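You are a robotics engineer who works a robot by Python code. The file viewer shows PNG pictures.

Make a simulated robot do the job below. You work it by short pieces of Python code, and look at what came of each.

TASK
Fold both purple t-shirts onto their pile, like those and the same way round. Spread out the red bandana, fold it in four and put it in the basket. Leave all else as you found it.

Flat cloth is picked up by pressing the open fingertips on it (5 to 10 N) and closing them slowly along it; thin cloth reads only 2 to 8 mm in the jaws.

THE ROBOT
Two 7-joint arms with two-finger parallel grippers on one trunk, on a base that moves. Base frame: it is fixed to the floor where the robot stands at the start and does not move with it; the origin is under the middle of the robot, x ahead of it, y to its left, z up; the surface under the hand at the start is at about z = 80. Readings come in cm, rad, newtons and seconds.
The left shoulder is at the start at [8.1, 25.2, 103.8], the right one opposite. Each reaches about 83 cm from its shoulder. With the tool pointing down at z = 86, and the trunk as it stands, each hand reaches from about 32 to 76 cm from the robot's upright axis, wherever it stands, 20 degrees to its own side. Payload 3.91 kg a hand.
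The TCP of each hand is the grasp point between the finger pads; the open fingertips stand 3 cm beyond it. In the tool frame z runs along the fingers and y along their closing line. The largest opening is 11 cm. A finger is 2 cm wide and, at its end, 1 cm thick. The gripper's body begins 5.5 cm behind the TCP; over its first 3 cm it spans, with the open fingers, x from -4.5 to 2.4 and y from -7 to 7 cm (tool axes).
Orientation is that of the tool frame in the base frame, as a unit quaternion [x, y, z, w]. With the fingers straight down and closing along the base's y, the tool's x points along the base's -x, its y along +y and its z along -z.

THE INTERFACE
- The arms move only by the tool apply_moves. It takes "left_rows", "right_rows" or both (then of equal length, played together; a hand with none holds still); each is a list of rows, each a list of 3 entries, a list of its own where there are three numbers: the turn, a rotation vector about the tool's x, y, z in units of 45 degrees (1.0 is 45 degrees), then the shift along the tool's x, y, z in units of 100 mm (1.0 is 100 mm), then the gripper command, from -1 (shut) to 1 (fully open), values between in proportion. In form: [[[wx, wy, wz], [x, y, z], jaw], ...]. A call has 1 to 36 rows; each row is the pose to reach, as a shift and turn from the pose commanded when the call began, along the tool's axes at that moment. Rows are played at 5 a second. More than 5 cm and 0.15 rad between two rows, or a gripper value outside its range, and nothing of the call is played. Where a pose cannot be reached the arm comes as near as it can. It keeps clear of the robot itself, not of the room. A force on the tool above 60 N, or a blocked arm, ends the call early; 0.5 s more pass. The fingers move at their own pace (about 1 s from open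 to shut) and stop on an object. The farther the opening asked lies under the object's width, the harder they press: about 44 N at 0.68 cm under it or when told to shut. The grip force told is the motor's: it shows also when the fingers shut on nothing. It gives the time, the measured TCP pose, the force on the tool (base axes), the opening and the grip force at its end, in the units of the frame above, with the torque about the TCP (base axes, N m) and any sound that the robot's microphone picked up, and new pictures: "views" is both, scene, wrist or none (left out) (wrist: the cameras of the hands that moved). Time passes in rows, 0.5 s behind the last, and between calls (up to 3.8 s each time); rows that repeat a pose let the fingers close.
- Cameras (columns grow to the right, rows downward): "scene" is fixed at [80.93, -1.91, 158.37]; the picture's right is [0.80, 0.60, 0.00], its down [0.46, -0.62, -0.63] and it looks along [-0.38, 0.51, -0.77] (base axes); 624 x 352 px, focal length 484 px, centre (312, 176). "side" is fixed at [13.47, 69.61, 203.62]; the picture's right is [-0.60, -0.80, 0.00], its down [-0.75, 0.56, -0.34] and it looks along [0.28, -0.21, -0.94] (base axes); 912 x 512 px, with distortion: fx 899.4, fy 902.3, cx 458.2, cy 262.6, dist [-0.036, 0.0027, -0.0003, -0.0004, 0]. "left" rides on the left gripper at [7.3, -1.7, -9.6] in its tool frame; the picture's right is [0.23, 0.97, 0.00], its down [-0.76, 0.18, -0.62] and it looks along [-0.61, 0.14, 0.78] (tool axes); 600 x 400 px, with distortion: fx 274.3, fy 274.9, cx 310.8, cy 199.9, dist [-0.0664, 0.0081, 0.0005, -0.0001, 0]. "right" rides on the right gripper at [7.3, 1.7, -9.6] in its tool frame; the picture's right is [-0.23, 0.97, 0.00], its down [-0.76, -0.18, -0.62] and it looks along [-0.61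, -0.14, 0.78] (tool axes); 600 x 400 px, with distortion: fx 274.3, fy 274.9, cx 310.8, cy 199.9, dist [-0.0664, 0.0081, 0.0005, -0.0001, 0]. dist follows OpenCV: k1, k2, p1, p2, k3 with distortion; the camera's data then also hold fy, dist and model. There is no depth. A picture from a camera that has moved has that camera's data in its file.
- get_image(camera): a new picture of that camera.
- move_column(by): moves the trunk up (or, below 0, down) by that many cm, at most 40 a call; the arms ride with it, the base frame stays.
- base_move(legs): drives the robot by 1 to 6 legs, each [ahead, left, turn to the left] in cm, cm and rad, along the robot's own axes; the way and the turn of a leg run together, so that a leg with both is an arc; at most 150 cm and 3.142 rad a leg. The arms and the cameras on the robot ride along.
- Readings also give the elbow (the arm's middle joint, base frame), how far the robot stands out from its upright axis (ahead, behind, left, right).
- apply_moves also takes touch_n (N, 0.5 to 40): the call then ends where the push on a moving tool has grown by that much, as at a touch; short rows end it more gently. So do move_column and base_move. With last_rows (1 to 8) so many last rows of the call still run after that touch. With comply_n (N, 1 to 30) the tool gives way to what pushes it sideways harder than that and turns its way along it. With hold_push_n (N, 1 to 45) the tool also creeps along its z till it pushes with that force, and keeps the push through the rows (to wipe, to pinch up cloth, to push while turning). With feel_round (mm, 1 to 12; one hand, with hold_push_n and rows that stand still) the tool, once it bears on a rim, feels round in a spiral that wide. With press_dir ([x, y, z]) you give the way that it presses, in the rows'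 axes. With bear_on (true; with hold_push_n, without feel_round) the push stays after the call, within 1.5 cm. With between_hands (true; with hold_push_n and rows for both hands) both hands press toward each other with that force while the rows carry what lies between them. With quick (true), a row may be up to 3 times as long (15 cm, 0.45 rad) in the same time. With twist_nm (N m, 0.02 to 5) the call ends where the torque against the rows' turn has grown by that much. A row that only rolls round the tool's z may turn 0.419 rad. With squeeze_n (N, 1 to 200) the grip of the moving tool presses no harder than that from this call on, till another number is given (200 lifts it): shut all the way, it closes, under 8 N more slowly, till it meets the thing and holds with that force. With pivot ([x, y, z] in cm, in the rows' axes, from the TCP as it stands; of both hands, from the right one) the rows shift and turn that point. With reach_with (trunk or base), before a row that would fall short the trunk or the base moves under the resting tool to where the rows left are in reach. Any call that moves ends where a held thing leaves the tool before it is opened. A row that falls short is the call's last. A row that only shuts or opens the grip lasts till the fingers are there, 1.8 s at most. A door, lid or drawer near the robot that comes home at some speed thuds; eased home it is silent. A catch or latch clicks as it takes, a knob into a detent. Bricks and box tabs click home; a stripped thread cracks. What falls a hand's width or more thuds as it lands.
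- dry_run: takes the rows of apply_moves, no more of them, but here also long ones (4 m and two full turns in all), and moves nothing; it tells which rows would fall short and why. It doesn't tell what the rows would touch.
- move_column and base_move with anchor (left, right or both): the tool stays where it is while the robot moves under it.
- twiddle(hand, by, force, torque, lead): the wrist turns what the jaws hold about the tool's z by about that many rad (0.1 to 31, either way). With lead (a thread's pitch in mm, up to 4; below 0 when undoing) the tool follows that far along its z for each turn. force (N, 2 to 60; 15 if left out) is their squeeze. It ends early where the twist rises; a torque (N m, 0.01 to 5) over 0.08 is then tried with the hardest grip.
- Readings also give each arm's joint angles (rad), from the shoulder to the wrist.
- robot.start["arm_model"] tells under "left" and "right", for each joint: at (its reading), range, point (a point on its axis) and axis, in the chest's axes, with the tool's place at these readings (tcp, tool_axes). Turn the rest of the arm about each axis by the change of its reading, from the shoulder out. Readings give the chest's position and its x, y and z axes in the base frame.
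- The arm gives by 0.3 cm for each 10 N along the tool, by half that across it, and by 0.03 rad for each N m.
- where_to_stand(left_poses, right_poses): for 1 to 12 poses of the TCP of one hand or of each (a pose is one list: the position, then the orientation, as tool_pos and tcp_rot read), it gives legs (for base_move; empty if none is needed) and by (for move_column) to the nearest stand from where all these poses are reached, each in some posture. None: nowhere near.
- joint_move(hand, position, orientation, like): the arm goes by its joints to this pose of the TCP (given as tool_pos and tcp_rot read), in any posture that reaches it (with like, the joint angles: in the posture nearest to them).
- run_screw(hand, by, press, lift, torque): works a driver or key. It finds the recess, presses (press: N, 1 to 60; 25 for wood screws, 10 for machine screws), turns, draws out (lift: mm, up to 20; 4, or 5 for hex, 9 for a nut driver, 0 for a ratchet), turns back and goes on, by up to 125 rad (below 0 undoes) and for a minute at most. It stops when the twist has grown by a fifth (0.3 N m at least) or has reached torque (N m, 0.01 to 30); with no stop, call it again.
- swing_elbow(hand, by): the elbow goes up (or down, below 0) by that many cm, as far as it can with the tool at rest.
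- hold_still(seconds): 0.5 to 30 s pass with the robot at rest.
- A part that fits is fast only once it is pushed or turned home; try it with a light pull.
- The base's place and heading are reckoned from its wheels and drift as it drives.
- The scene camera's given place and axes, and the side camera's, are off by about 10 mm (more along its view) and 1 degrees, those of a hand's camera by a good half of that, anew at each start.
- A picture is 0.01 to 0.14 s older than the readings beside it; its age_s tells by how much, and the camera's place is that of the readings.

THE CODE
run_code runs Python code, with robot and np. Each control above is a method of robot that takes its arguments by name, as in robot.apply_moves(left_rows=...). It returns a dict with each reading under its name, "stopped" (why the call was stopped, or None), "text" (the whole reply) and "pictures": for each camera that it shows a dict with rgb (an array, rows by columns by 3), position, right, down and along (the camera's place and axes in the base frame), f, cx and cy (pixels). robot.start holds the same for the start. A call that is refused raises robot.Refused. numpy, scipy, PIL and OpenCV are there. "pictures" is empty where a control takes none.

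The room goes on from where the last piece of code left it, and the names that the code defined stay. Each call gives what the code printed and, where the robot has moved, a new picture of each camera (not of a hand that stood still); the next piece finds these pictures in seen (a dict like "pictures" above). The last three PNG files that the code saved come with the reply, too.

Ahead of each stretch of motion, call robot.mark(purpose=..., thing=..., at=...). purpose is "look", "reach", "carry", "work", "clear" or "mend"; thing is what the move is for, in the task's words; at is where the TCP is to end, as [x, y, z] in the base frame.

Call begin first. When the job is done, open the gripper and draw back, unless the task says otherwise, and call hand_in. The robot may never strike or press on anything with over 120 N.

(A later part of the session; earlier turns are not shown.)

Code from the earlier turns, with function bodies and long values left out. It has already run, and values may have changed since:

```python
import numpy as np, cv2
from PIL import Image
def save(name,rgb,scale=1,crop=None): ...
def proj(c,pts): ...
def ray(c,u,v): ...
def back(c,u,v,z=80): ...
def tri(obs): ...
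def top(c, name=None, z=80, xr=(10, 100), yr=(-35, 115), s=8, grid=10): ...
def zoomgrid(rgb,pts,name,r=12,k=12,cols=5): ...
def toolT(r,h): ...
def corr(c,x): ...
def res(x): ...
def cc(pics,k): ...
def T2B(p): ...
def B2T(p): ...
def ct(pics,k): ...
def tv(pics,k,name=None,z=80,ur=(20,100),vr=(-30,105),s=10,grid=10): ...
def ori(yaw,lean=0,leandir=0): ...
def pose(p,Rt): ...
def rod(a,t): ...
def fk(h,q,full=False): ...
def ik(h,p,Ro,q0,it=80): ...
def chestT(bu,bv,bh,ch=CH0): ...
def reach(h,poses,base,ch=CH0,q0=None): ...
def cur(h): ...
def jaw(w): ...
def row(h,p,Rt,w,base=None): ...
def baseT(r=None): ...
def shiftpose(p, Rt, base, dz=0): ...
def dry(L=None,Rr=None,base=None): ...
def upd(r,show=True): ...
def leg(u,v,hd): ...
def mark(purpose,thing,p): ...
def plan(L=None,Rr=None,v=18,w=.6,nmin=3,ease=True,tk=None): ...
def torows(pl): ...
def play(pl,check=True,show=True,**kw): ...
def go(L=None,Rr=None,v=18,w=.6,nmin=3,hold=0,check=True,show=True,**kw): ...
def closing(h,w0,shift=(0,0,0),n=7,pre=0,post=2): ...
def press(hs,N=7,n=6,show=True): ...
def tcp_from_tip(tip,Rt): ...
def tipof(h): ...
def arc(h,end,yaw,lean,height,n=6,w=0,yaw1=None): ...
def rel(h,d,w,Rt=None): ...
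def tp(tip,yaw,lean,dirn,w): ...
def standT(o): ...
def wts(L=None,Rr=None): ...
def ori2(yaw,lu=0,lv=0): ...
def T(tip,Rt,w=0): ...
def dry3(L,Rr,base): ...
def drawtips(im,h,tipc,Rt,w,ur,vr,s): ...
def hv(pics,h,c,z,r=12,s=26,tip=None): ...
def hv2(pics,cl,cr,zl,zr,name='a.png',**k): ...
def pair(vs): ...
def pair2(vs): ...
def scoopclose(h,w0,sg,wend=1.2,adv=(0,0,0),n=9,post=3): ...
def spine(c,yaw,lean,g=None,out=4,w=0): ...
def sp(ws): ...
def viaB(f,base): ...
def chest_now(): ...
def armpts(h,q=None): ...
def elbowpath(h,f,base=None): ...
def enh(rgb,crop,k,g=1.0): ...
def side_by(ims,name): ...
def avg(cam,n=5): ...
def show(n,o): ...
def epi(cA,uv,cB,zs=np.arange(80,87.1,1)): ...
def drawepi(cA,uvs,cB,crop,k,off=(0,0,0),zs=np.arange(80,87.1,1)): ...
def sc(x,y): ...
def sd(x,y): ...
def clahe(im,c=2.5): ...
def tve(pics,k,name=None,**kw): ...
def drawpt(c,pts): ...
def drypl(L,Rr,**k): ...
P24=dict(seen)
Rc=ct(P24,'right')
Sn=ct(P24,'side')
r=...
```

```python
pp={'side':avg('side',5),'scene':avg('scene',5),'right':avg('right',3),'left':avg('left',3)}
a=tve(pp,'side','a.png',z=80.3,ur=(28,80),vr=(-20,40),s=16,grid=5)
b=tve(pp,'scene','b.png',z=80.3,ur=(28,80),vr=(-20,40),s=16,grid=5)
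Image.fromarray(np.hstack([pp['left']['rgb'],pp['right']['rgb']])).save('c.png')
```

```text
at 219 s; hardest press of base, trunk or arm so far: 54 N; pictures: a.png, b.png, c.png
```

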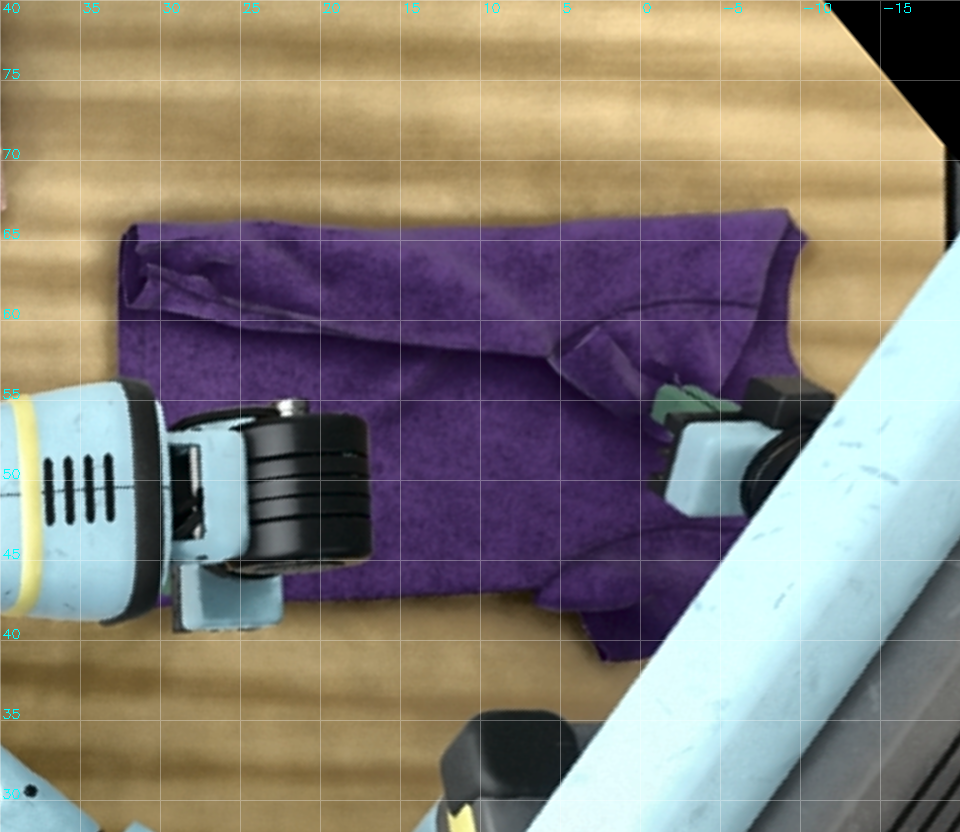

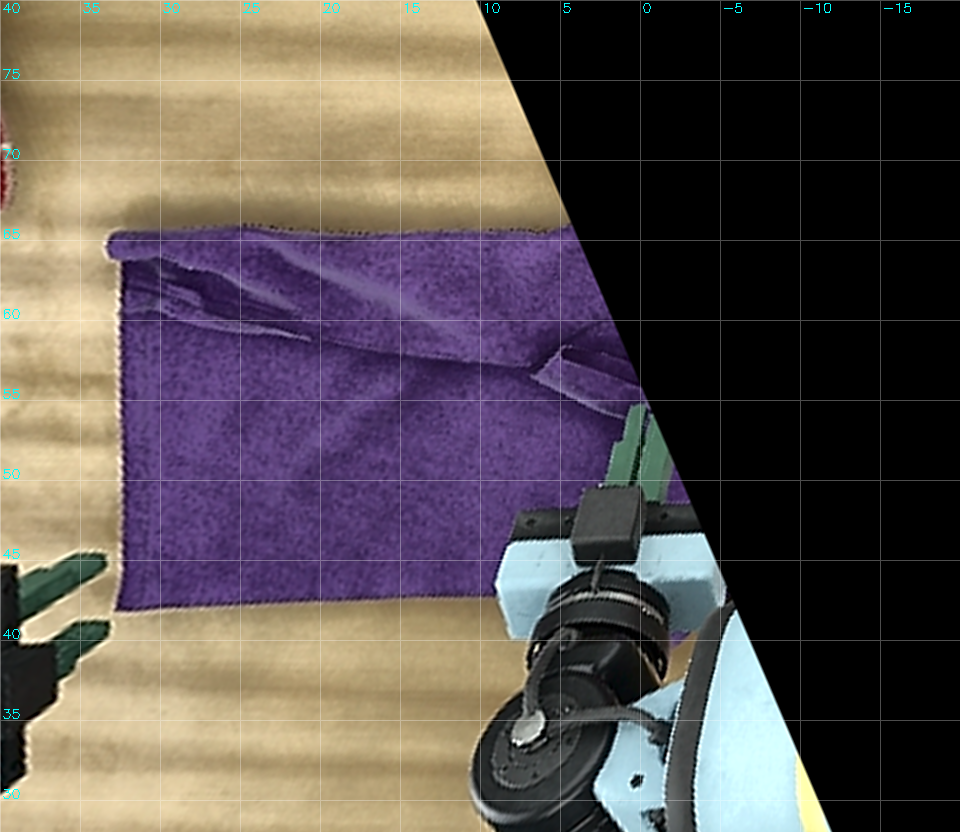

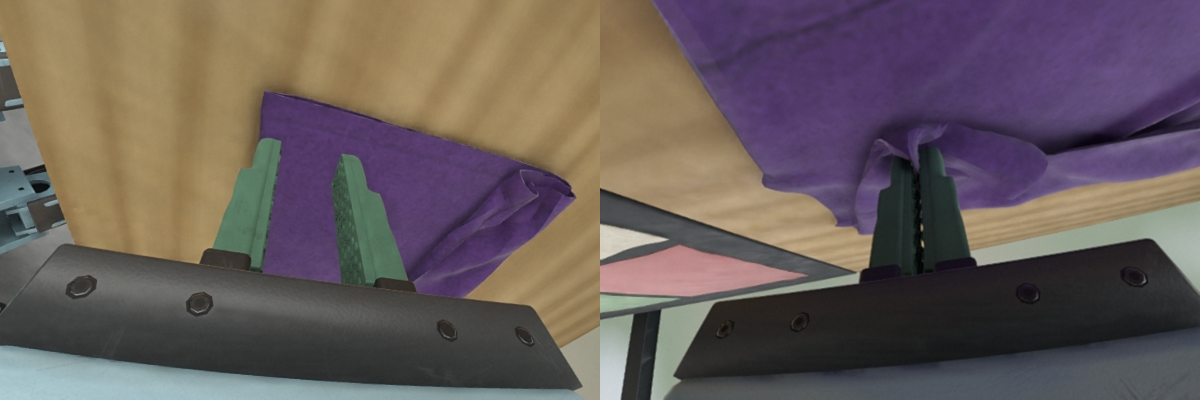

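```python
im=Image.fromarray(clahe(pp['left']['rgb'])).crop((380,130,600,310)).resize((1100,900),Image.LANCZOS);im.save('a.png')
im=Image.fromarray(clahe(pp['right']['rgb'])).crop((140,80,600,270)).resize((1380,570),Image.LANCZOS);im.save('b.png')
c=ct(pp,'scene');print(proj(c,[62,30,80.5]),proj(c,[55,0,80.5]))
Image.fromarray(clahe(pp['scene']['rgb'])).resize((1560,880),Image.LANCZOS).save('c.png')
```

```text
[334.49075414 221.96271058] [227.08305427 348.6350568 ]
at 219 s; hardest press of base, trunk or arm so far: 54 N; pictures: a.png, b.png, c.png
```

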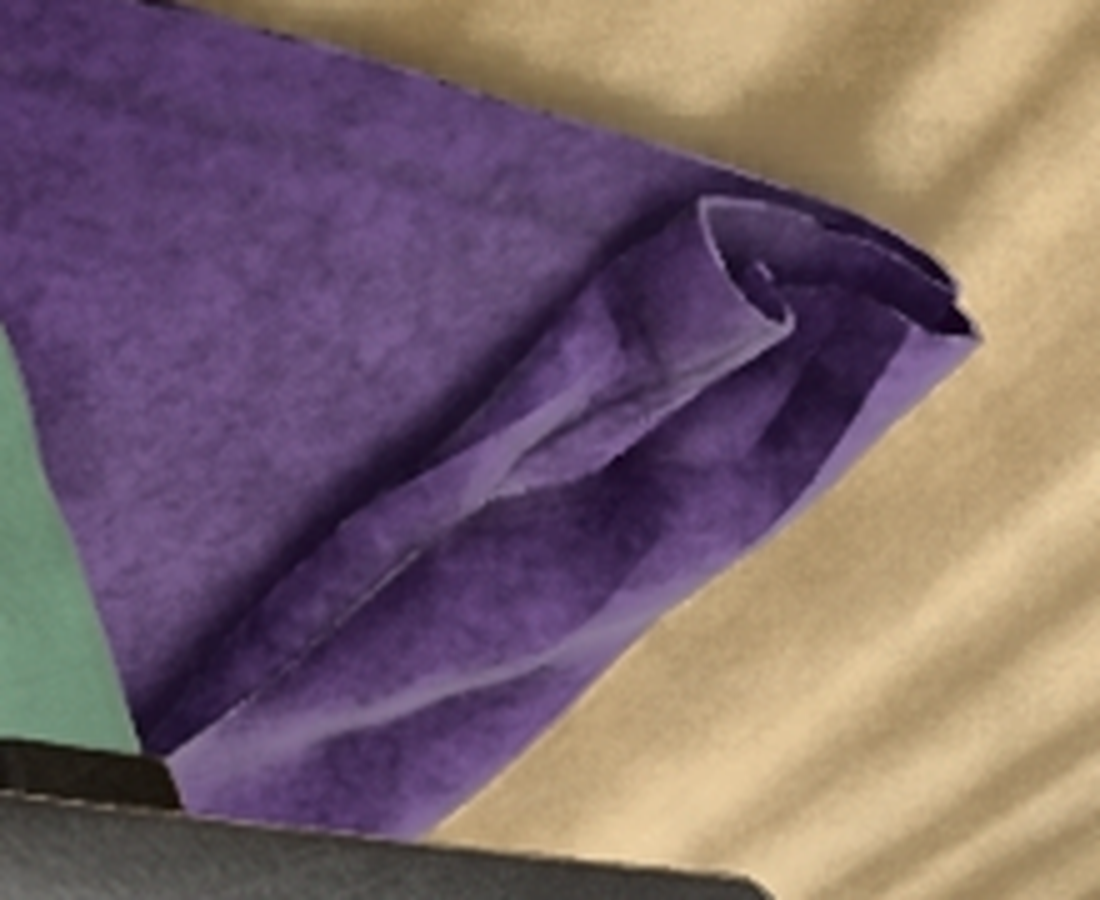

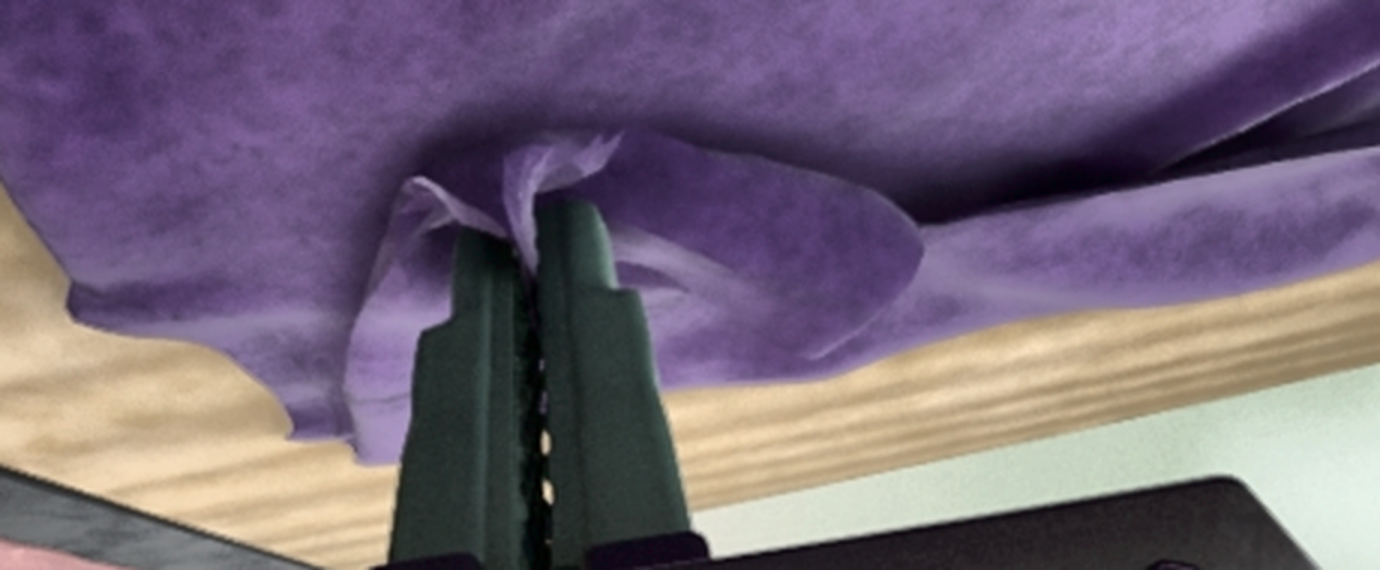

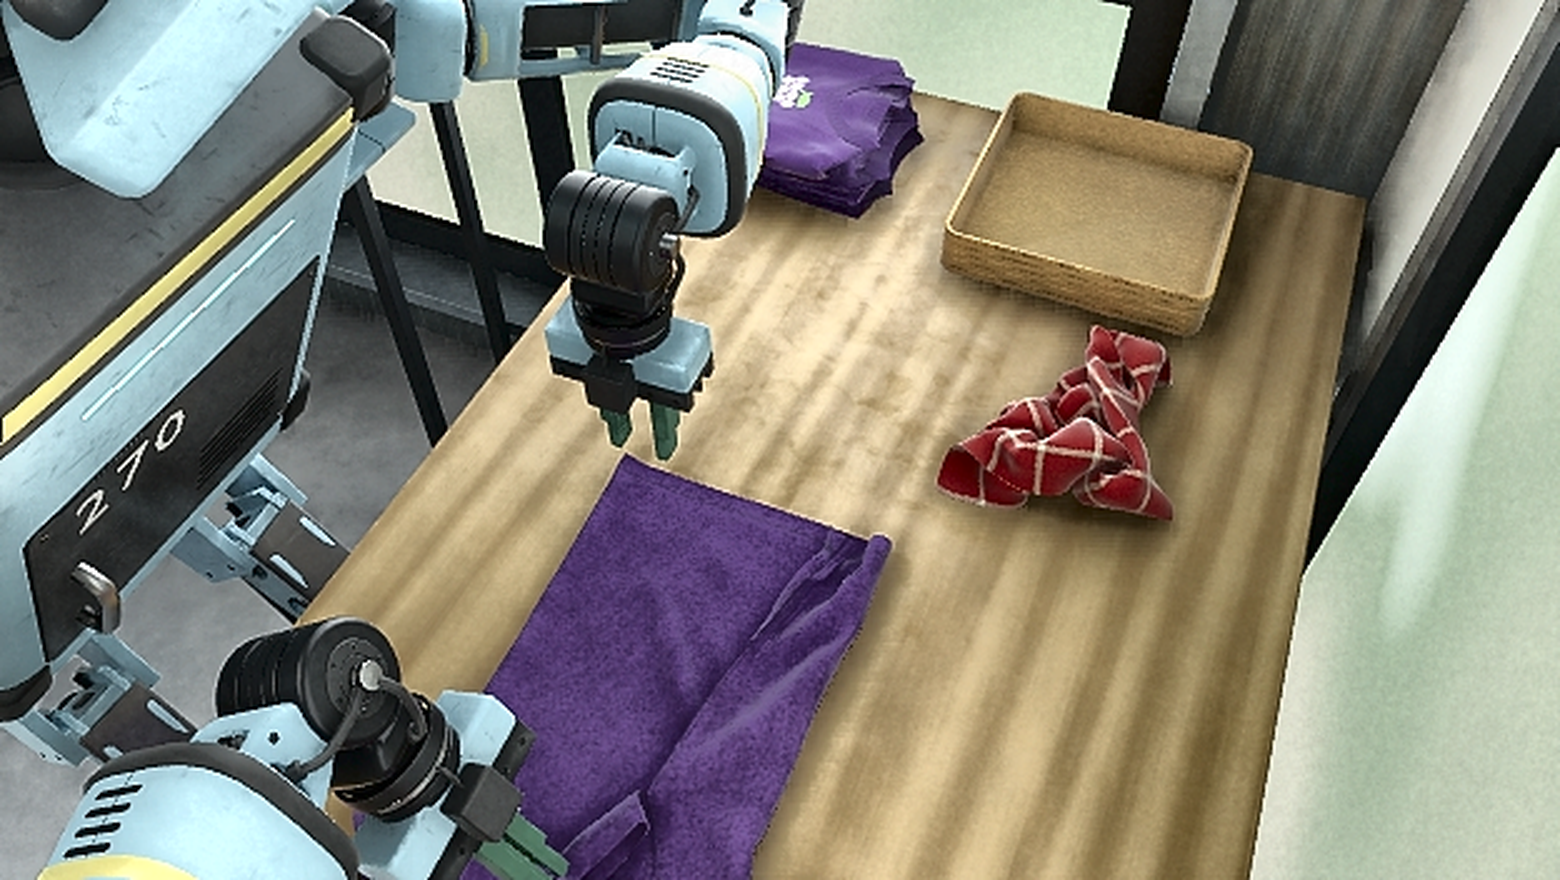

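```python
mark('mend','purple t-shirt 2 (far side fold)',(66,-0.3,91.3))
go(Rr=[tp((57.5,-0.7,85.6),0,22,180,0),tp((62,-0.5,87.8),0,12,180,0),tp((67.5,-0.2,88.6),0,0,180,0)],v=14,hold=1)
pp={'side':avg('side',3),'scene':avg('scene',3)}
a=tve(pp,'side','a.png',z=80.3,ur=(28,80),vr=(-20,40),s=16,grid=5)
b=tve(pp,'scene','b.png',z=80.3,ur=(28,80),vr=(-20,40),s=16,grid=5)
```

```text
t=220.6 stopped=None base=[12.5, 12.1, -0.0]
 left: [44.01, 31.56, 88.02] w=2.87 gf=0.1 F=[-0.3, -0.4, 0.1] q=[1.74, 0.95, -1.49, 2.5, 1.33, -1.61, 0.0]
 right: [67.54, -0.27, 91.56] w=0.26 gf=41.9 F=[-0.3, 0.1, -0.1] q=[2.03, 0.46, -1.61, 1.53, 1.56, -1.52, 1.07]
  > right joints allow a turn about the tool's z of: [1.92, -4.014]
  > hardest press of base, trunk or arm so far: 54 N
  > stops so far: 1
at 221 s; hardest press of base, trunk or arm so far: 54 N; pictures: scene, right, side, a.png, b.png
```

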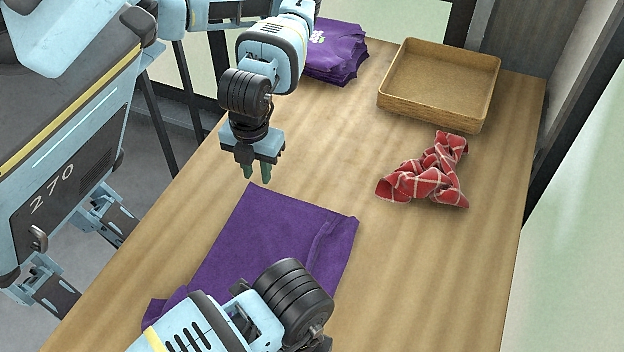

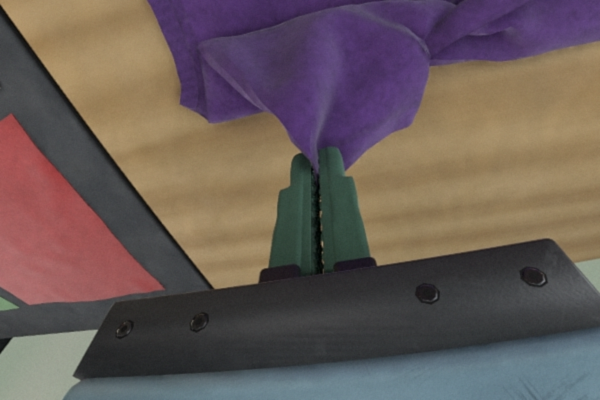

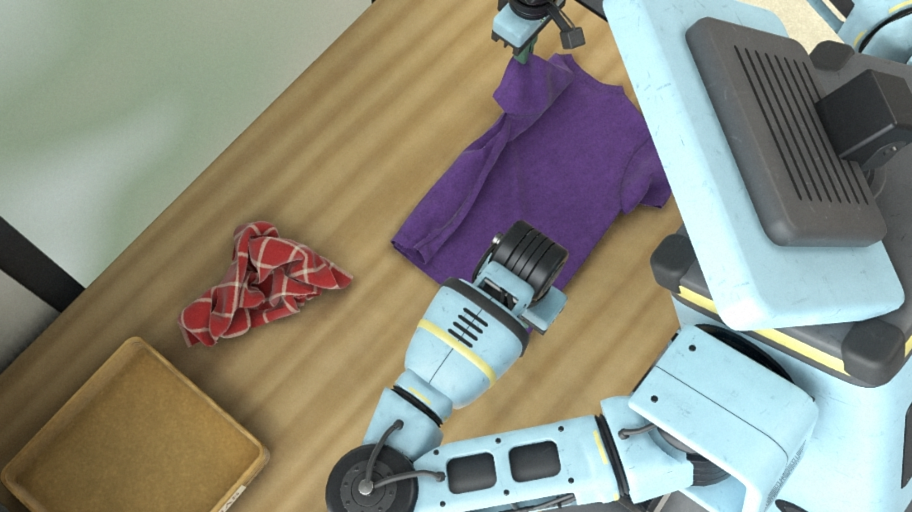

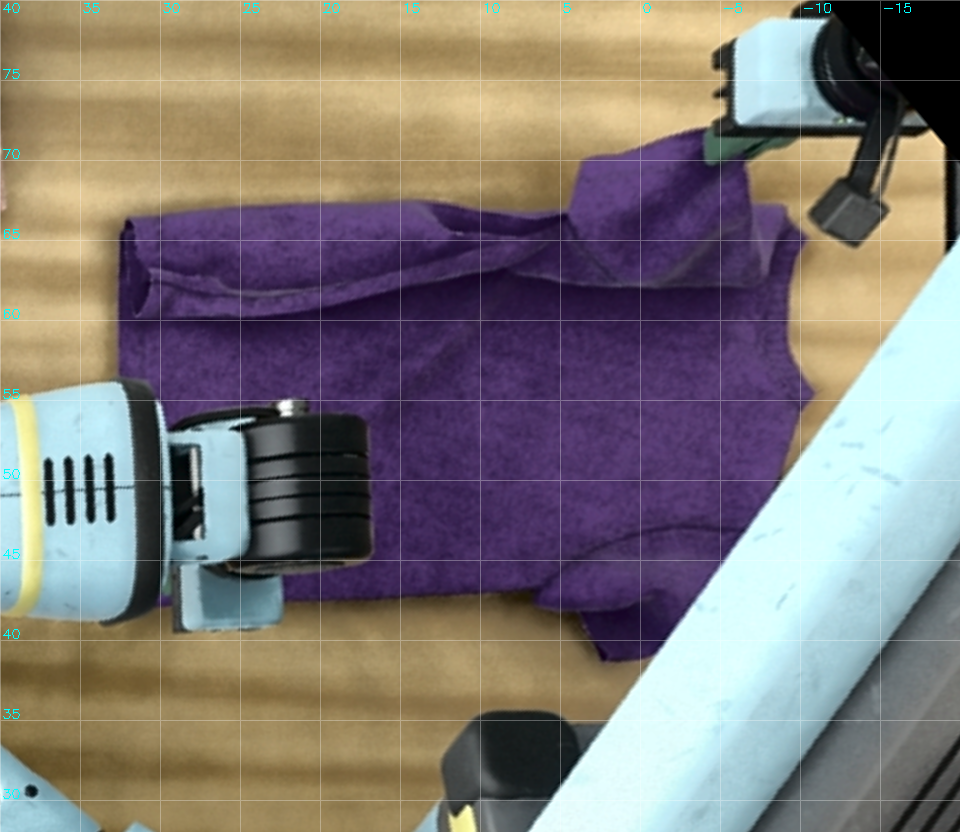

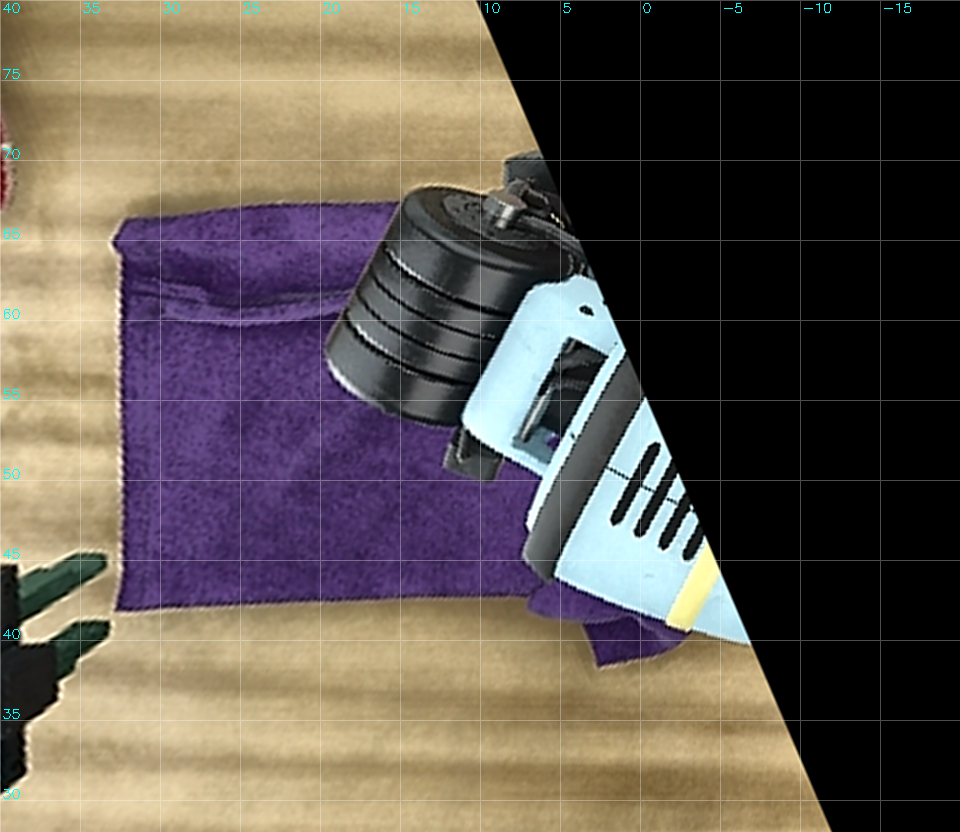

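```python
mark('mend','purple t-shirt 2 (far side fold)',(73,0,95.2))
go(Rr=[tp((73,0,92.2),0,0,180,0)],v=10,hold=1)
pp={'side':avg('side',3),'scene':avg('scene',3)}
a=tve(pp,'side','a.png',z=80.3,ur=(28,80),vr=(-20,40),s=16,grid=5)
```

```text
t=222.3 stopped=None base=[12.5, 12.1, -0.0]
 left: [44.01, 31.56, 88.02] w=2.87 gf=0.0 F=[-0.2, -0.4, 0.1] q=[1.75, 0.95, -1.49, 2.5, 1.33, -1.61, 0.0]
 right: [73.06, -0.01, 95.11] w=0.26 gf=41.6 F=[0.0, 0.2, -0.3] q=[2.09, 0.34, -1.59, 1.22, 1.61, -1.58, 0.88]
  > right joints allow a turn about the tool's z of: [2.094, -3.84]
  > hardest press of base, trunk or arm so far: 54 N
  > stops so far: 1
at 223 s; hardest press of base, trunk or arm so far: 54 N; pictures: scene, right, side, a.png
```

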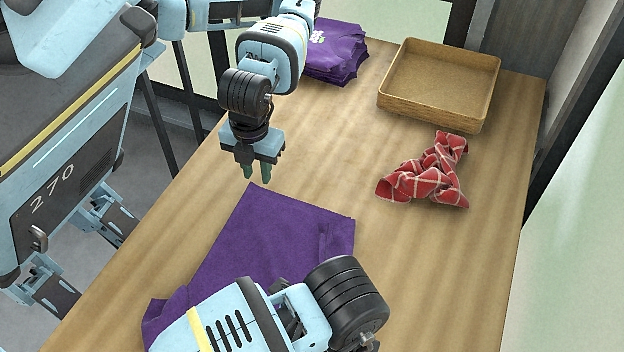

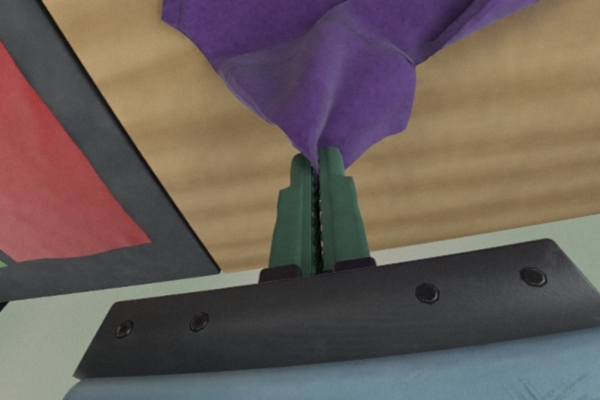

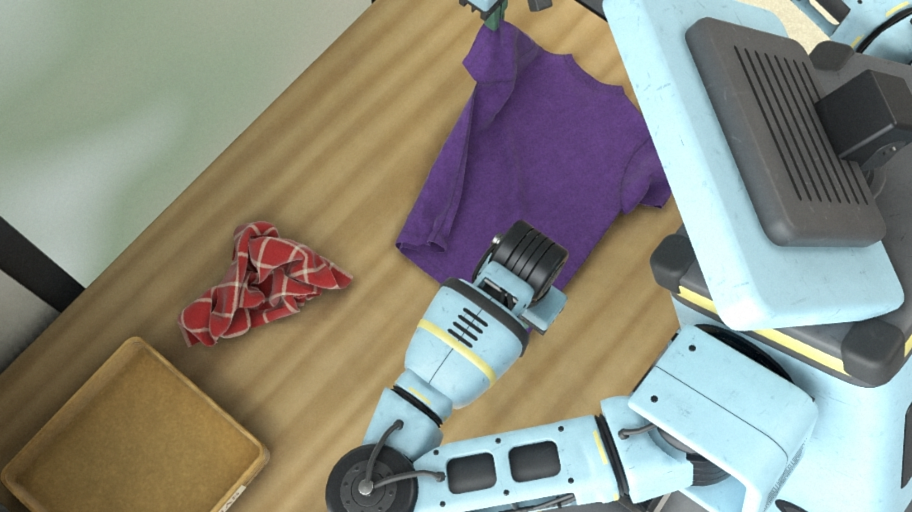

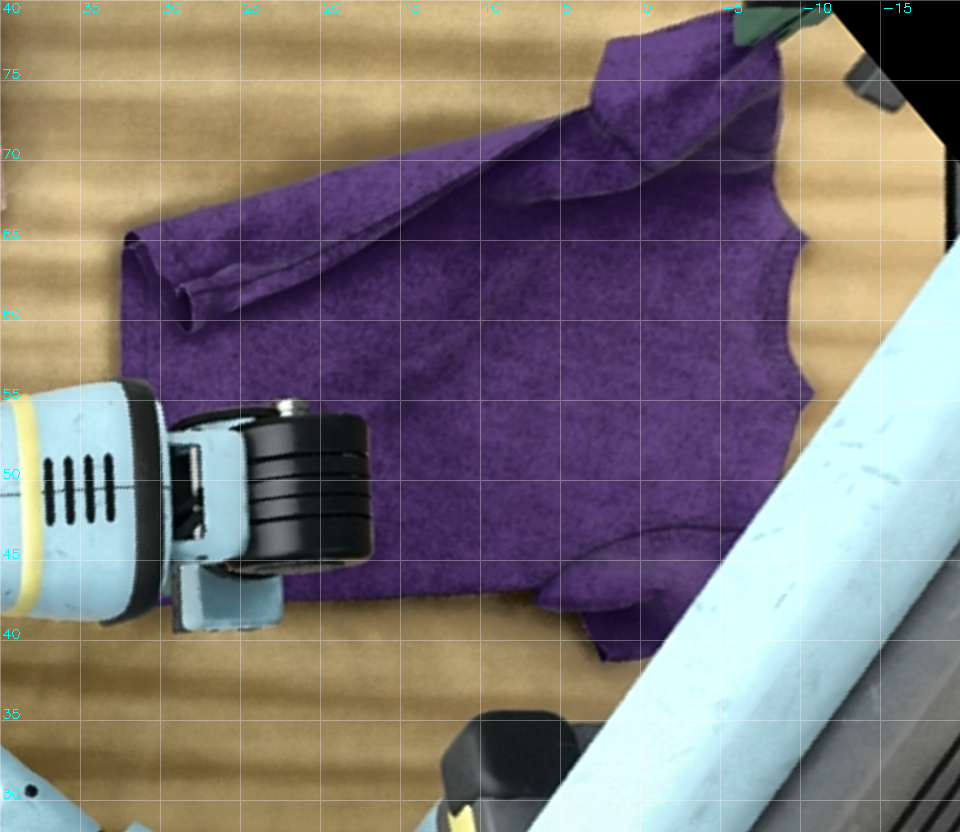

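```python
pp={'side':avg('side',6),'scene':avg('scene',6),'left':avg('left',4)}
side_by([enh(pp['side']['rgb'],(385,205,465,285),8),enh(pp['scene']['rgb'],(300,195,370,265),9)],'a.png')
Image.fromarray(enh(pp['left']['rgb'],(420,130,600,310),5)).save('b.png')
```

```text
at 223 s; hardest press of base, trunk or arm so far: 54 N; pictures: a.png, b.png
```

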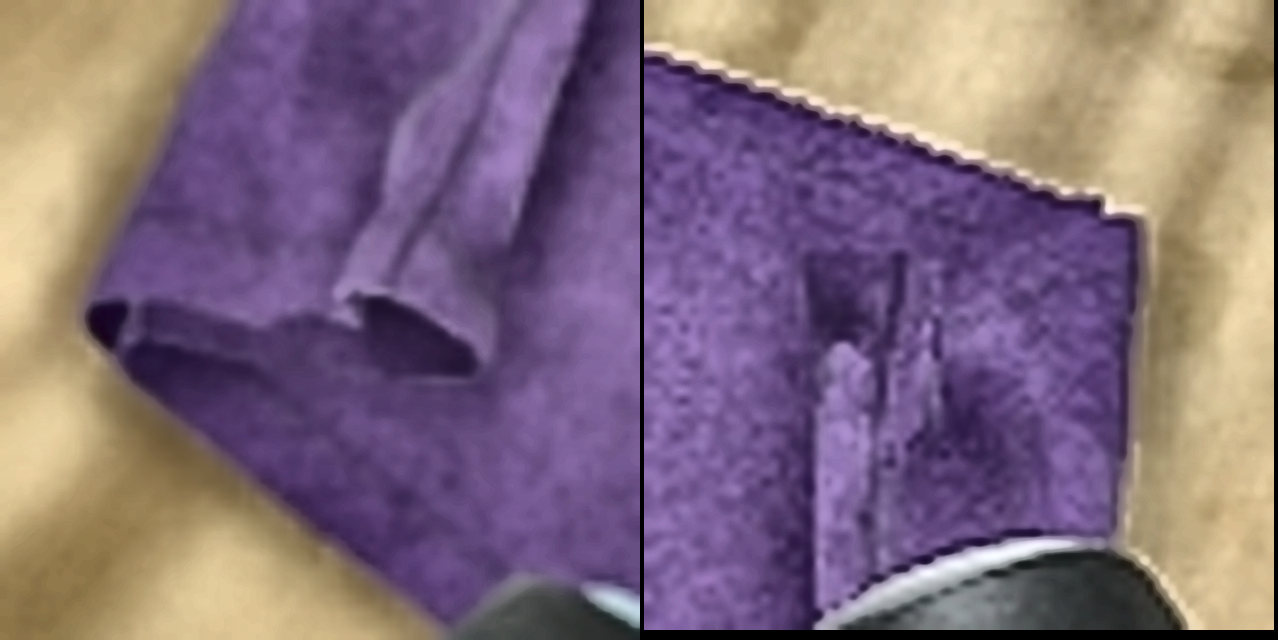

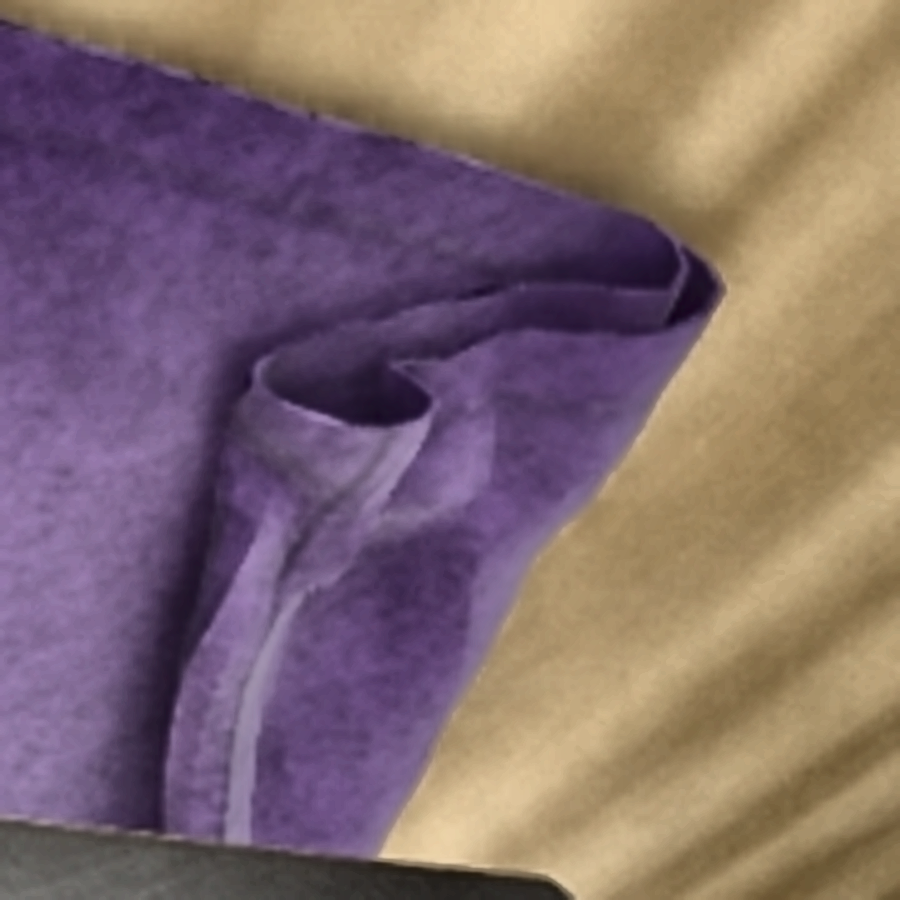

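```python
cs,cc_,cl=ct(pp,'side'),ct(pp,'scene'),ct(pp,'left')
def Z(x,y,x0,y0,k): return (x0+(x+.5)/k-.5,y0+(y+.5)/k-.5)
print('seam sc+side',tri([(cs,*Z(390,297,385,205,8)),(cc_,*Z(900-644,255,300,195,9))]))
print('A sc+side',tri([(cs,*Z(482,368,385,205,8)),(cc_,*Z(806-644,255,300,195,9))]))
print('seam side+left',tri([(cs,*Z(390,297,385,205,8)),(cl,*Z(385,427,420,130,5))]))
print('A side+left',tri([(cs,*Z(482,368,385,205,8)),(cl,*Z(255,370,420,130,5))]))
print('B side+left',tri([(cs,*Z(340,295,385,205,8)),(cl,*Z(432,402,420,130,5))]))
print('fold side+left',tri([(cs,*Z(85,318,385,205,8)),(cl,*Z(724,288,420,130,5))]))
print('fold side+sc',tri([(cs,*Z(85,318,385,205,8)),(cc_,*Z(1140-644,220,300,195,9))]))
print(back(cl,262,92,80),back(cs,*proj(cs,[41.8,32.6,80]),80))
print(drypl([T((60.5,29.5,85),ori2(-90),3.6),T((60.5,29.5,81),ori2(-90),3.6),T((68,30,86),ori2(-90),3.6)],None))
```

```text
seam sc+side (array([61.12839899, 28.57483023, 81.5945958 ]), [np.float64(0.04102880497798057), np.float64(0.0410288049779769)])
A sc+side (array([59.12085076, 28.31416297, 80.79359491]), [np.float64(0.008072723597046647), np.float64(0.008072723597025188)])
seam side+left (array([61.45103791, 28.20184373, 80.26202649]), [np.float64(0.038262102527181444), np.float64(0.038262102527175414)])
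A side+left (array([59.57943798, 27.9044569 , 79.07748813]), [np.float64(0.0963307432773198), np.float64(0.09633074327732581)])
B side+left (array([62.27778621, 28.66971221, 79.91166628]), [np.float64(0.05442096986296013), np.float64(0.0544209698629518)])
fold side+left (array([65.60814087, 32.00014918, 79.81690224]), [np.float64(0.08337853139228268), np.float64(0.08337853139227697)])
fold side+sc (array([65.38964734, 32.13048097, 80.6077935 ]), [np.float64(0.01990885965832155), np.float64(0.019908859658328303)])
[40.89993127 32.83669029 80.        ] [41.8 32.6 80. ]
every row is in reach
at 223 s; hardest press of base, trunk or arm so far: 54 N; pictures: scene, side
```

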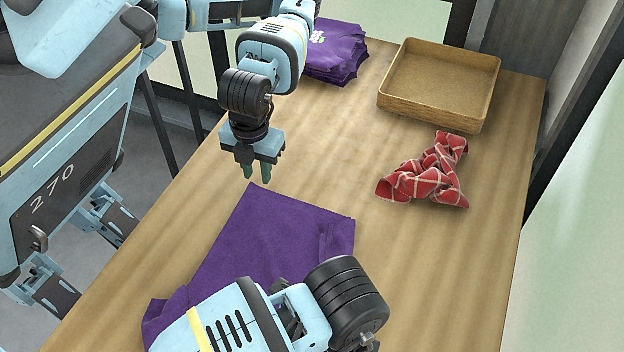

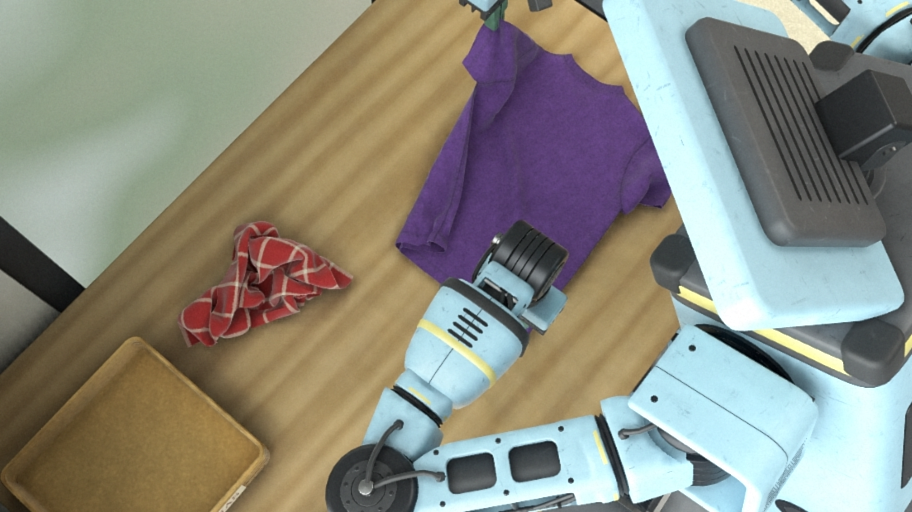

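```python
mark('mend','purple t-shirt 2 (far hem corner)',(59.9,27.9,86.6))
go(L=[T((54,29.5,85.2),ori2(-84),3.6),T((59.9,27.9,83.6),ori2(-80),4.0)],v=16,hold=1)
pp={'left':avg('left',3)}
Image.fromarray(np.hstack([hv(pp,'left',(60,28),80.4,r=8,s=40),hv(pp,'left',(60,28),81.2,r=8,s=40)])).save('a.png')
```

```text
t=224.6 stopped=None base=[12.5, 12.1, -0.0]
 left: [59.92, 27.84, 86.48] w=4.12 gf=0.1 F=[-0.2, -0.3, 0.1] q=[1.79, 0.68, -1.46, 1.89, 1.36, -1.58, -0.2]
 right: [73.04, -0.02, 95.12] w=0.26 gf=41.7 F=[0.2, 0.1, -0.2] q=[2.09, 0.34, -1.59, 1.23, 1.61, -1.58, 0.88]
  > left joints allow a turn about the tool's z of: [2.793, -3.316]
  > hardest press of base, trunk or arm so far: 54 N
  > stops so far: 1
at 225 s; hardest press of base, trunk or arm so far: 54 N; pictures: scene, left, side, a.png
```

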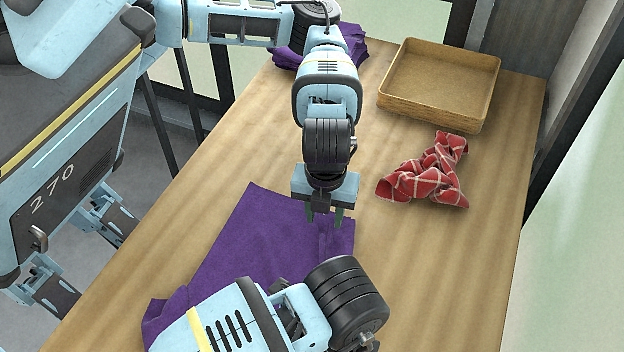

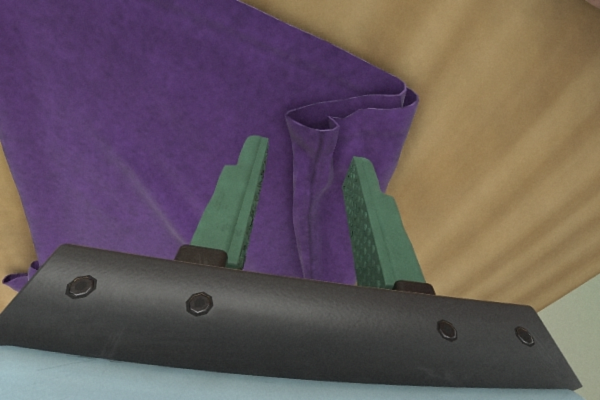

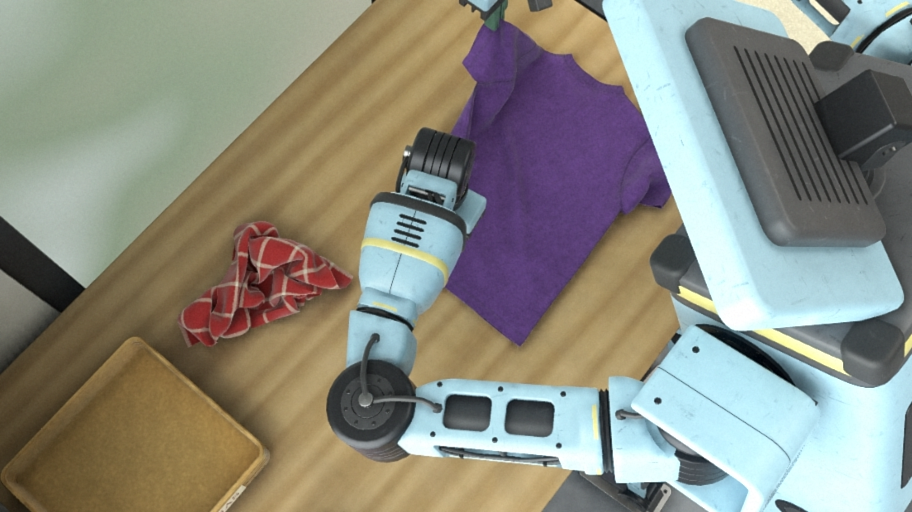

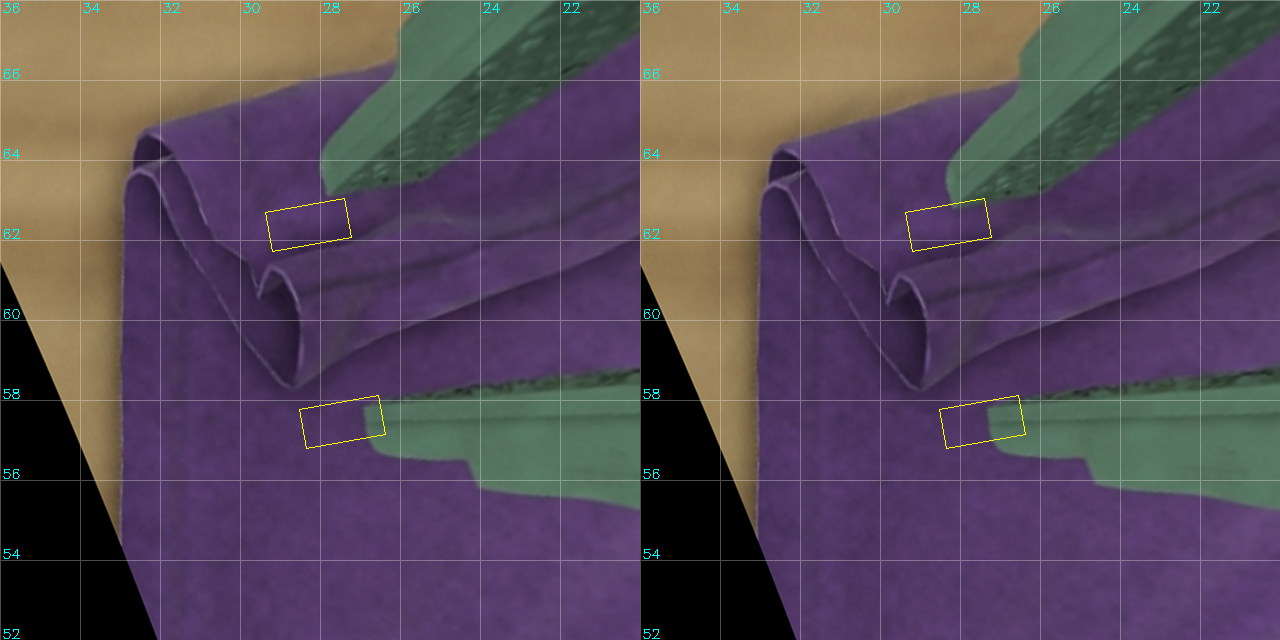

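```python
mark('mend','purple t-shirt 2 (far hem corner)',(59.9,27.9,83.3))
go(L=[T((59.9,27.9,80.3),ori2(-80),4.0)],v=8)
play({'left':closing('left',4.0,(0.3,0,0),n=6,post=2)},check=False)
Image.fromarray(robot.get_image(camera='left')['pictures']['left']['rgb']).save('a.png')
```

```text
t=225.5 stopped=None base=[12.5, 12.1, -0.0]
 left: [59.83, 27.94, 83.31] w=4.12 gf=0.0 F=[-0.3, -0.2, 0.1] q=[1.74, 0.68, -1.49, 1.87, 1.3, -1.53, -0.21]
 right: [73.05, -0.02, 95.11] w=0.26 gf=41.6 F=[-0.1, 0.0, -0.2] q=[2.09, 0.34, -1.59, 1.23, 1.61, -1.58, 0.88]
  > left joints allow a turn about the tool's z of: [2.793, -3.316]
  > hardest press of base, trunk or arm so far: 54 N
  > stops so far: 1
t=228.7 stopped=None base=[12.5, 12.1, -0.0]
 left: [60.17, 27.87, 83.33] w=0.26 gf=37.5 F=[-0.3, -0.3, 0.1] q=[1.74, 0.67, -1.48, 1.86, 1.3, -1.53, -0.22]
 right: [73.05, -0.02, 95.11] w=0.26 gf=41.8 F=[-0.1, -0.1, -0.1] q=[2.09, 0.34, -1.59, 1.23, 1.61, -1.58, 0.88]
  > left joints allow a turn about the tool's z of: [2.793, -3.491]
  > hardest press of base, trunk or arm so far: 54 N
  > stops so far: 1
at 229 s; hardest press of base, trunk or arm so far: 54 N; pictures: scene, left, side, a.png
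```

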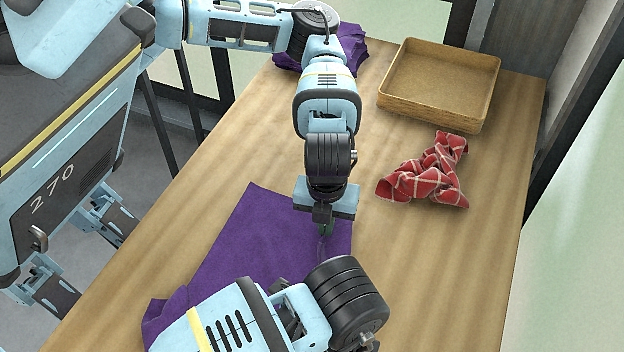

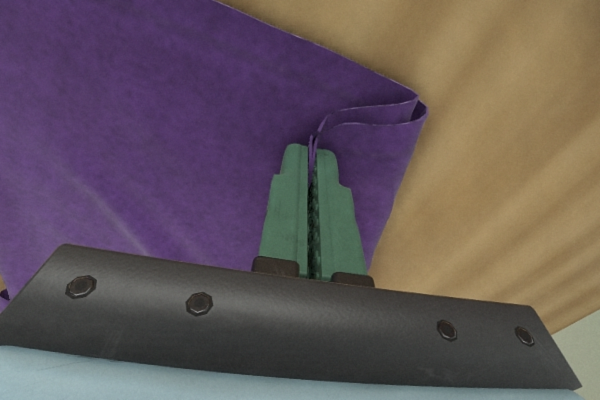

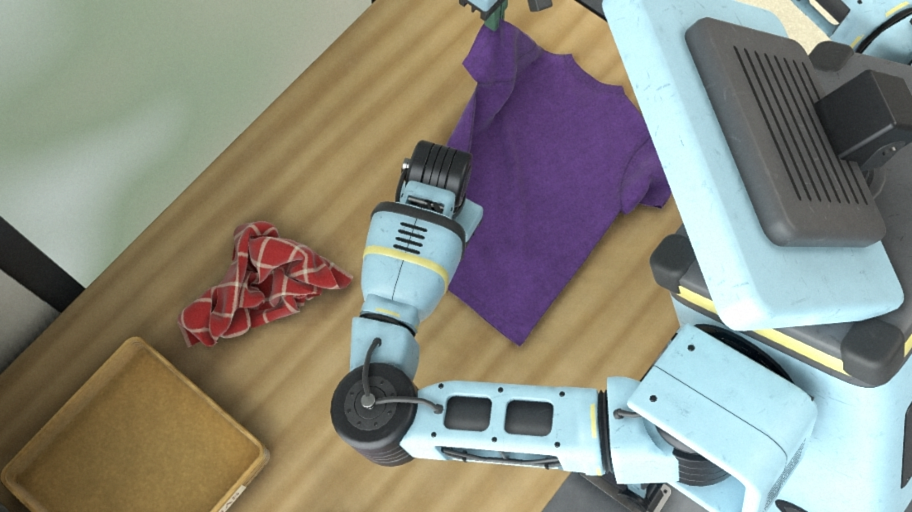

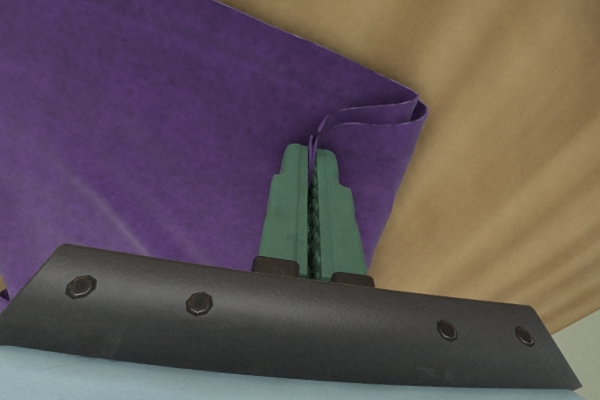

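```python
mark('mend','purple t-shirt 2 (far side fold)',(69,31.6,86.8))
go(L=[tp((63,30,83.3),-85,0,180,0),tp((69,31.6,83.8),-88,0,180,0)],v=12)
pp={'side':avg('side',2),'scene':avg('scene',2)}
a=tve(pp,'side','a.png',z=80.3,ur=(28,80),vr=(-20,40),s=14,grid=5)
```

```text
t=230.4 stopped=None base=[12.5, 12.1, -0.0]
 left: [69.06, 31.71, 86.75] w=0.26 gf=37.5 F=[-0.3, -0.7, -0.4] q=[1.84, 0.62, -1.46, 1.51, 1.4, -1.55, -0.64]
 right: [73.05, -0.01, 95.12] w=0.26 gf=41.9 F=[-0.1, -0.1, -0.2] q=[2.09, 0.34, -1.59, 1.23, 1.61, -1.58, 0.88]
  > left joints allow a turn about the tool's z of: [2.269, -3.665]
  > hardest press of base, trunk or arm so far: 54 N
  > stops so far: 1
at 231 s; hardest press of base, trunk or arm so far: 54 N; pictures: scene, left, side, a.png
```

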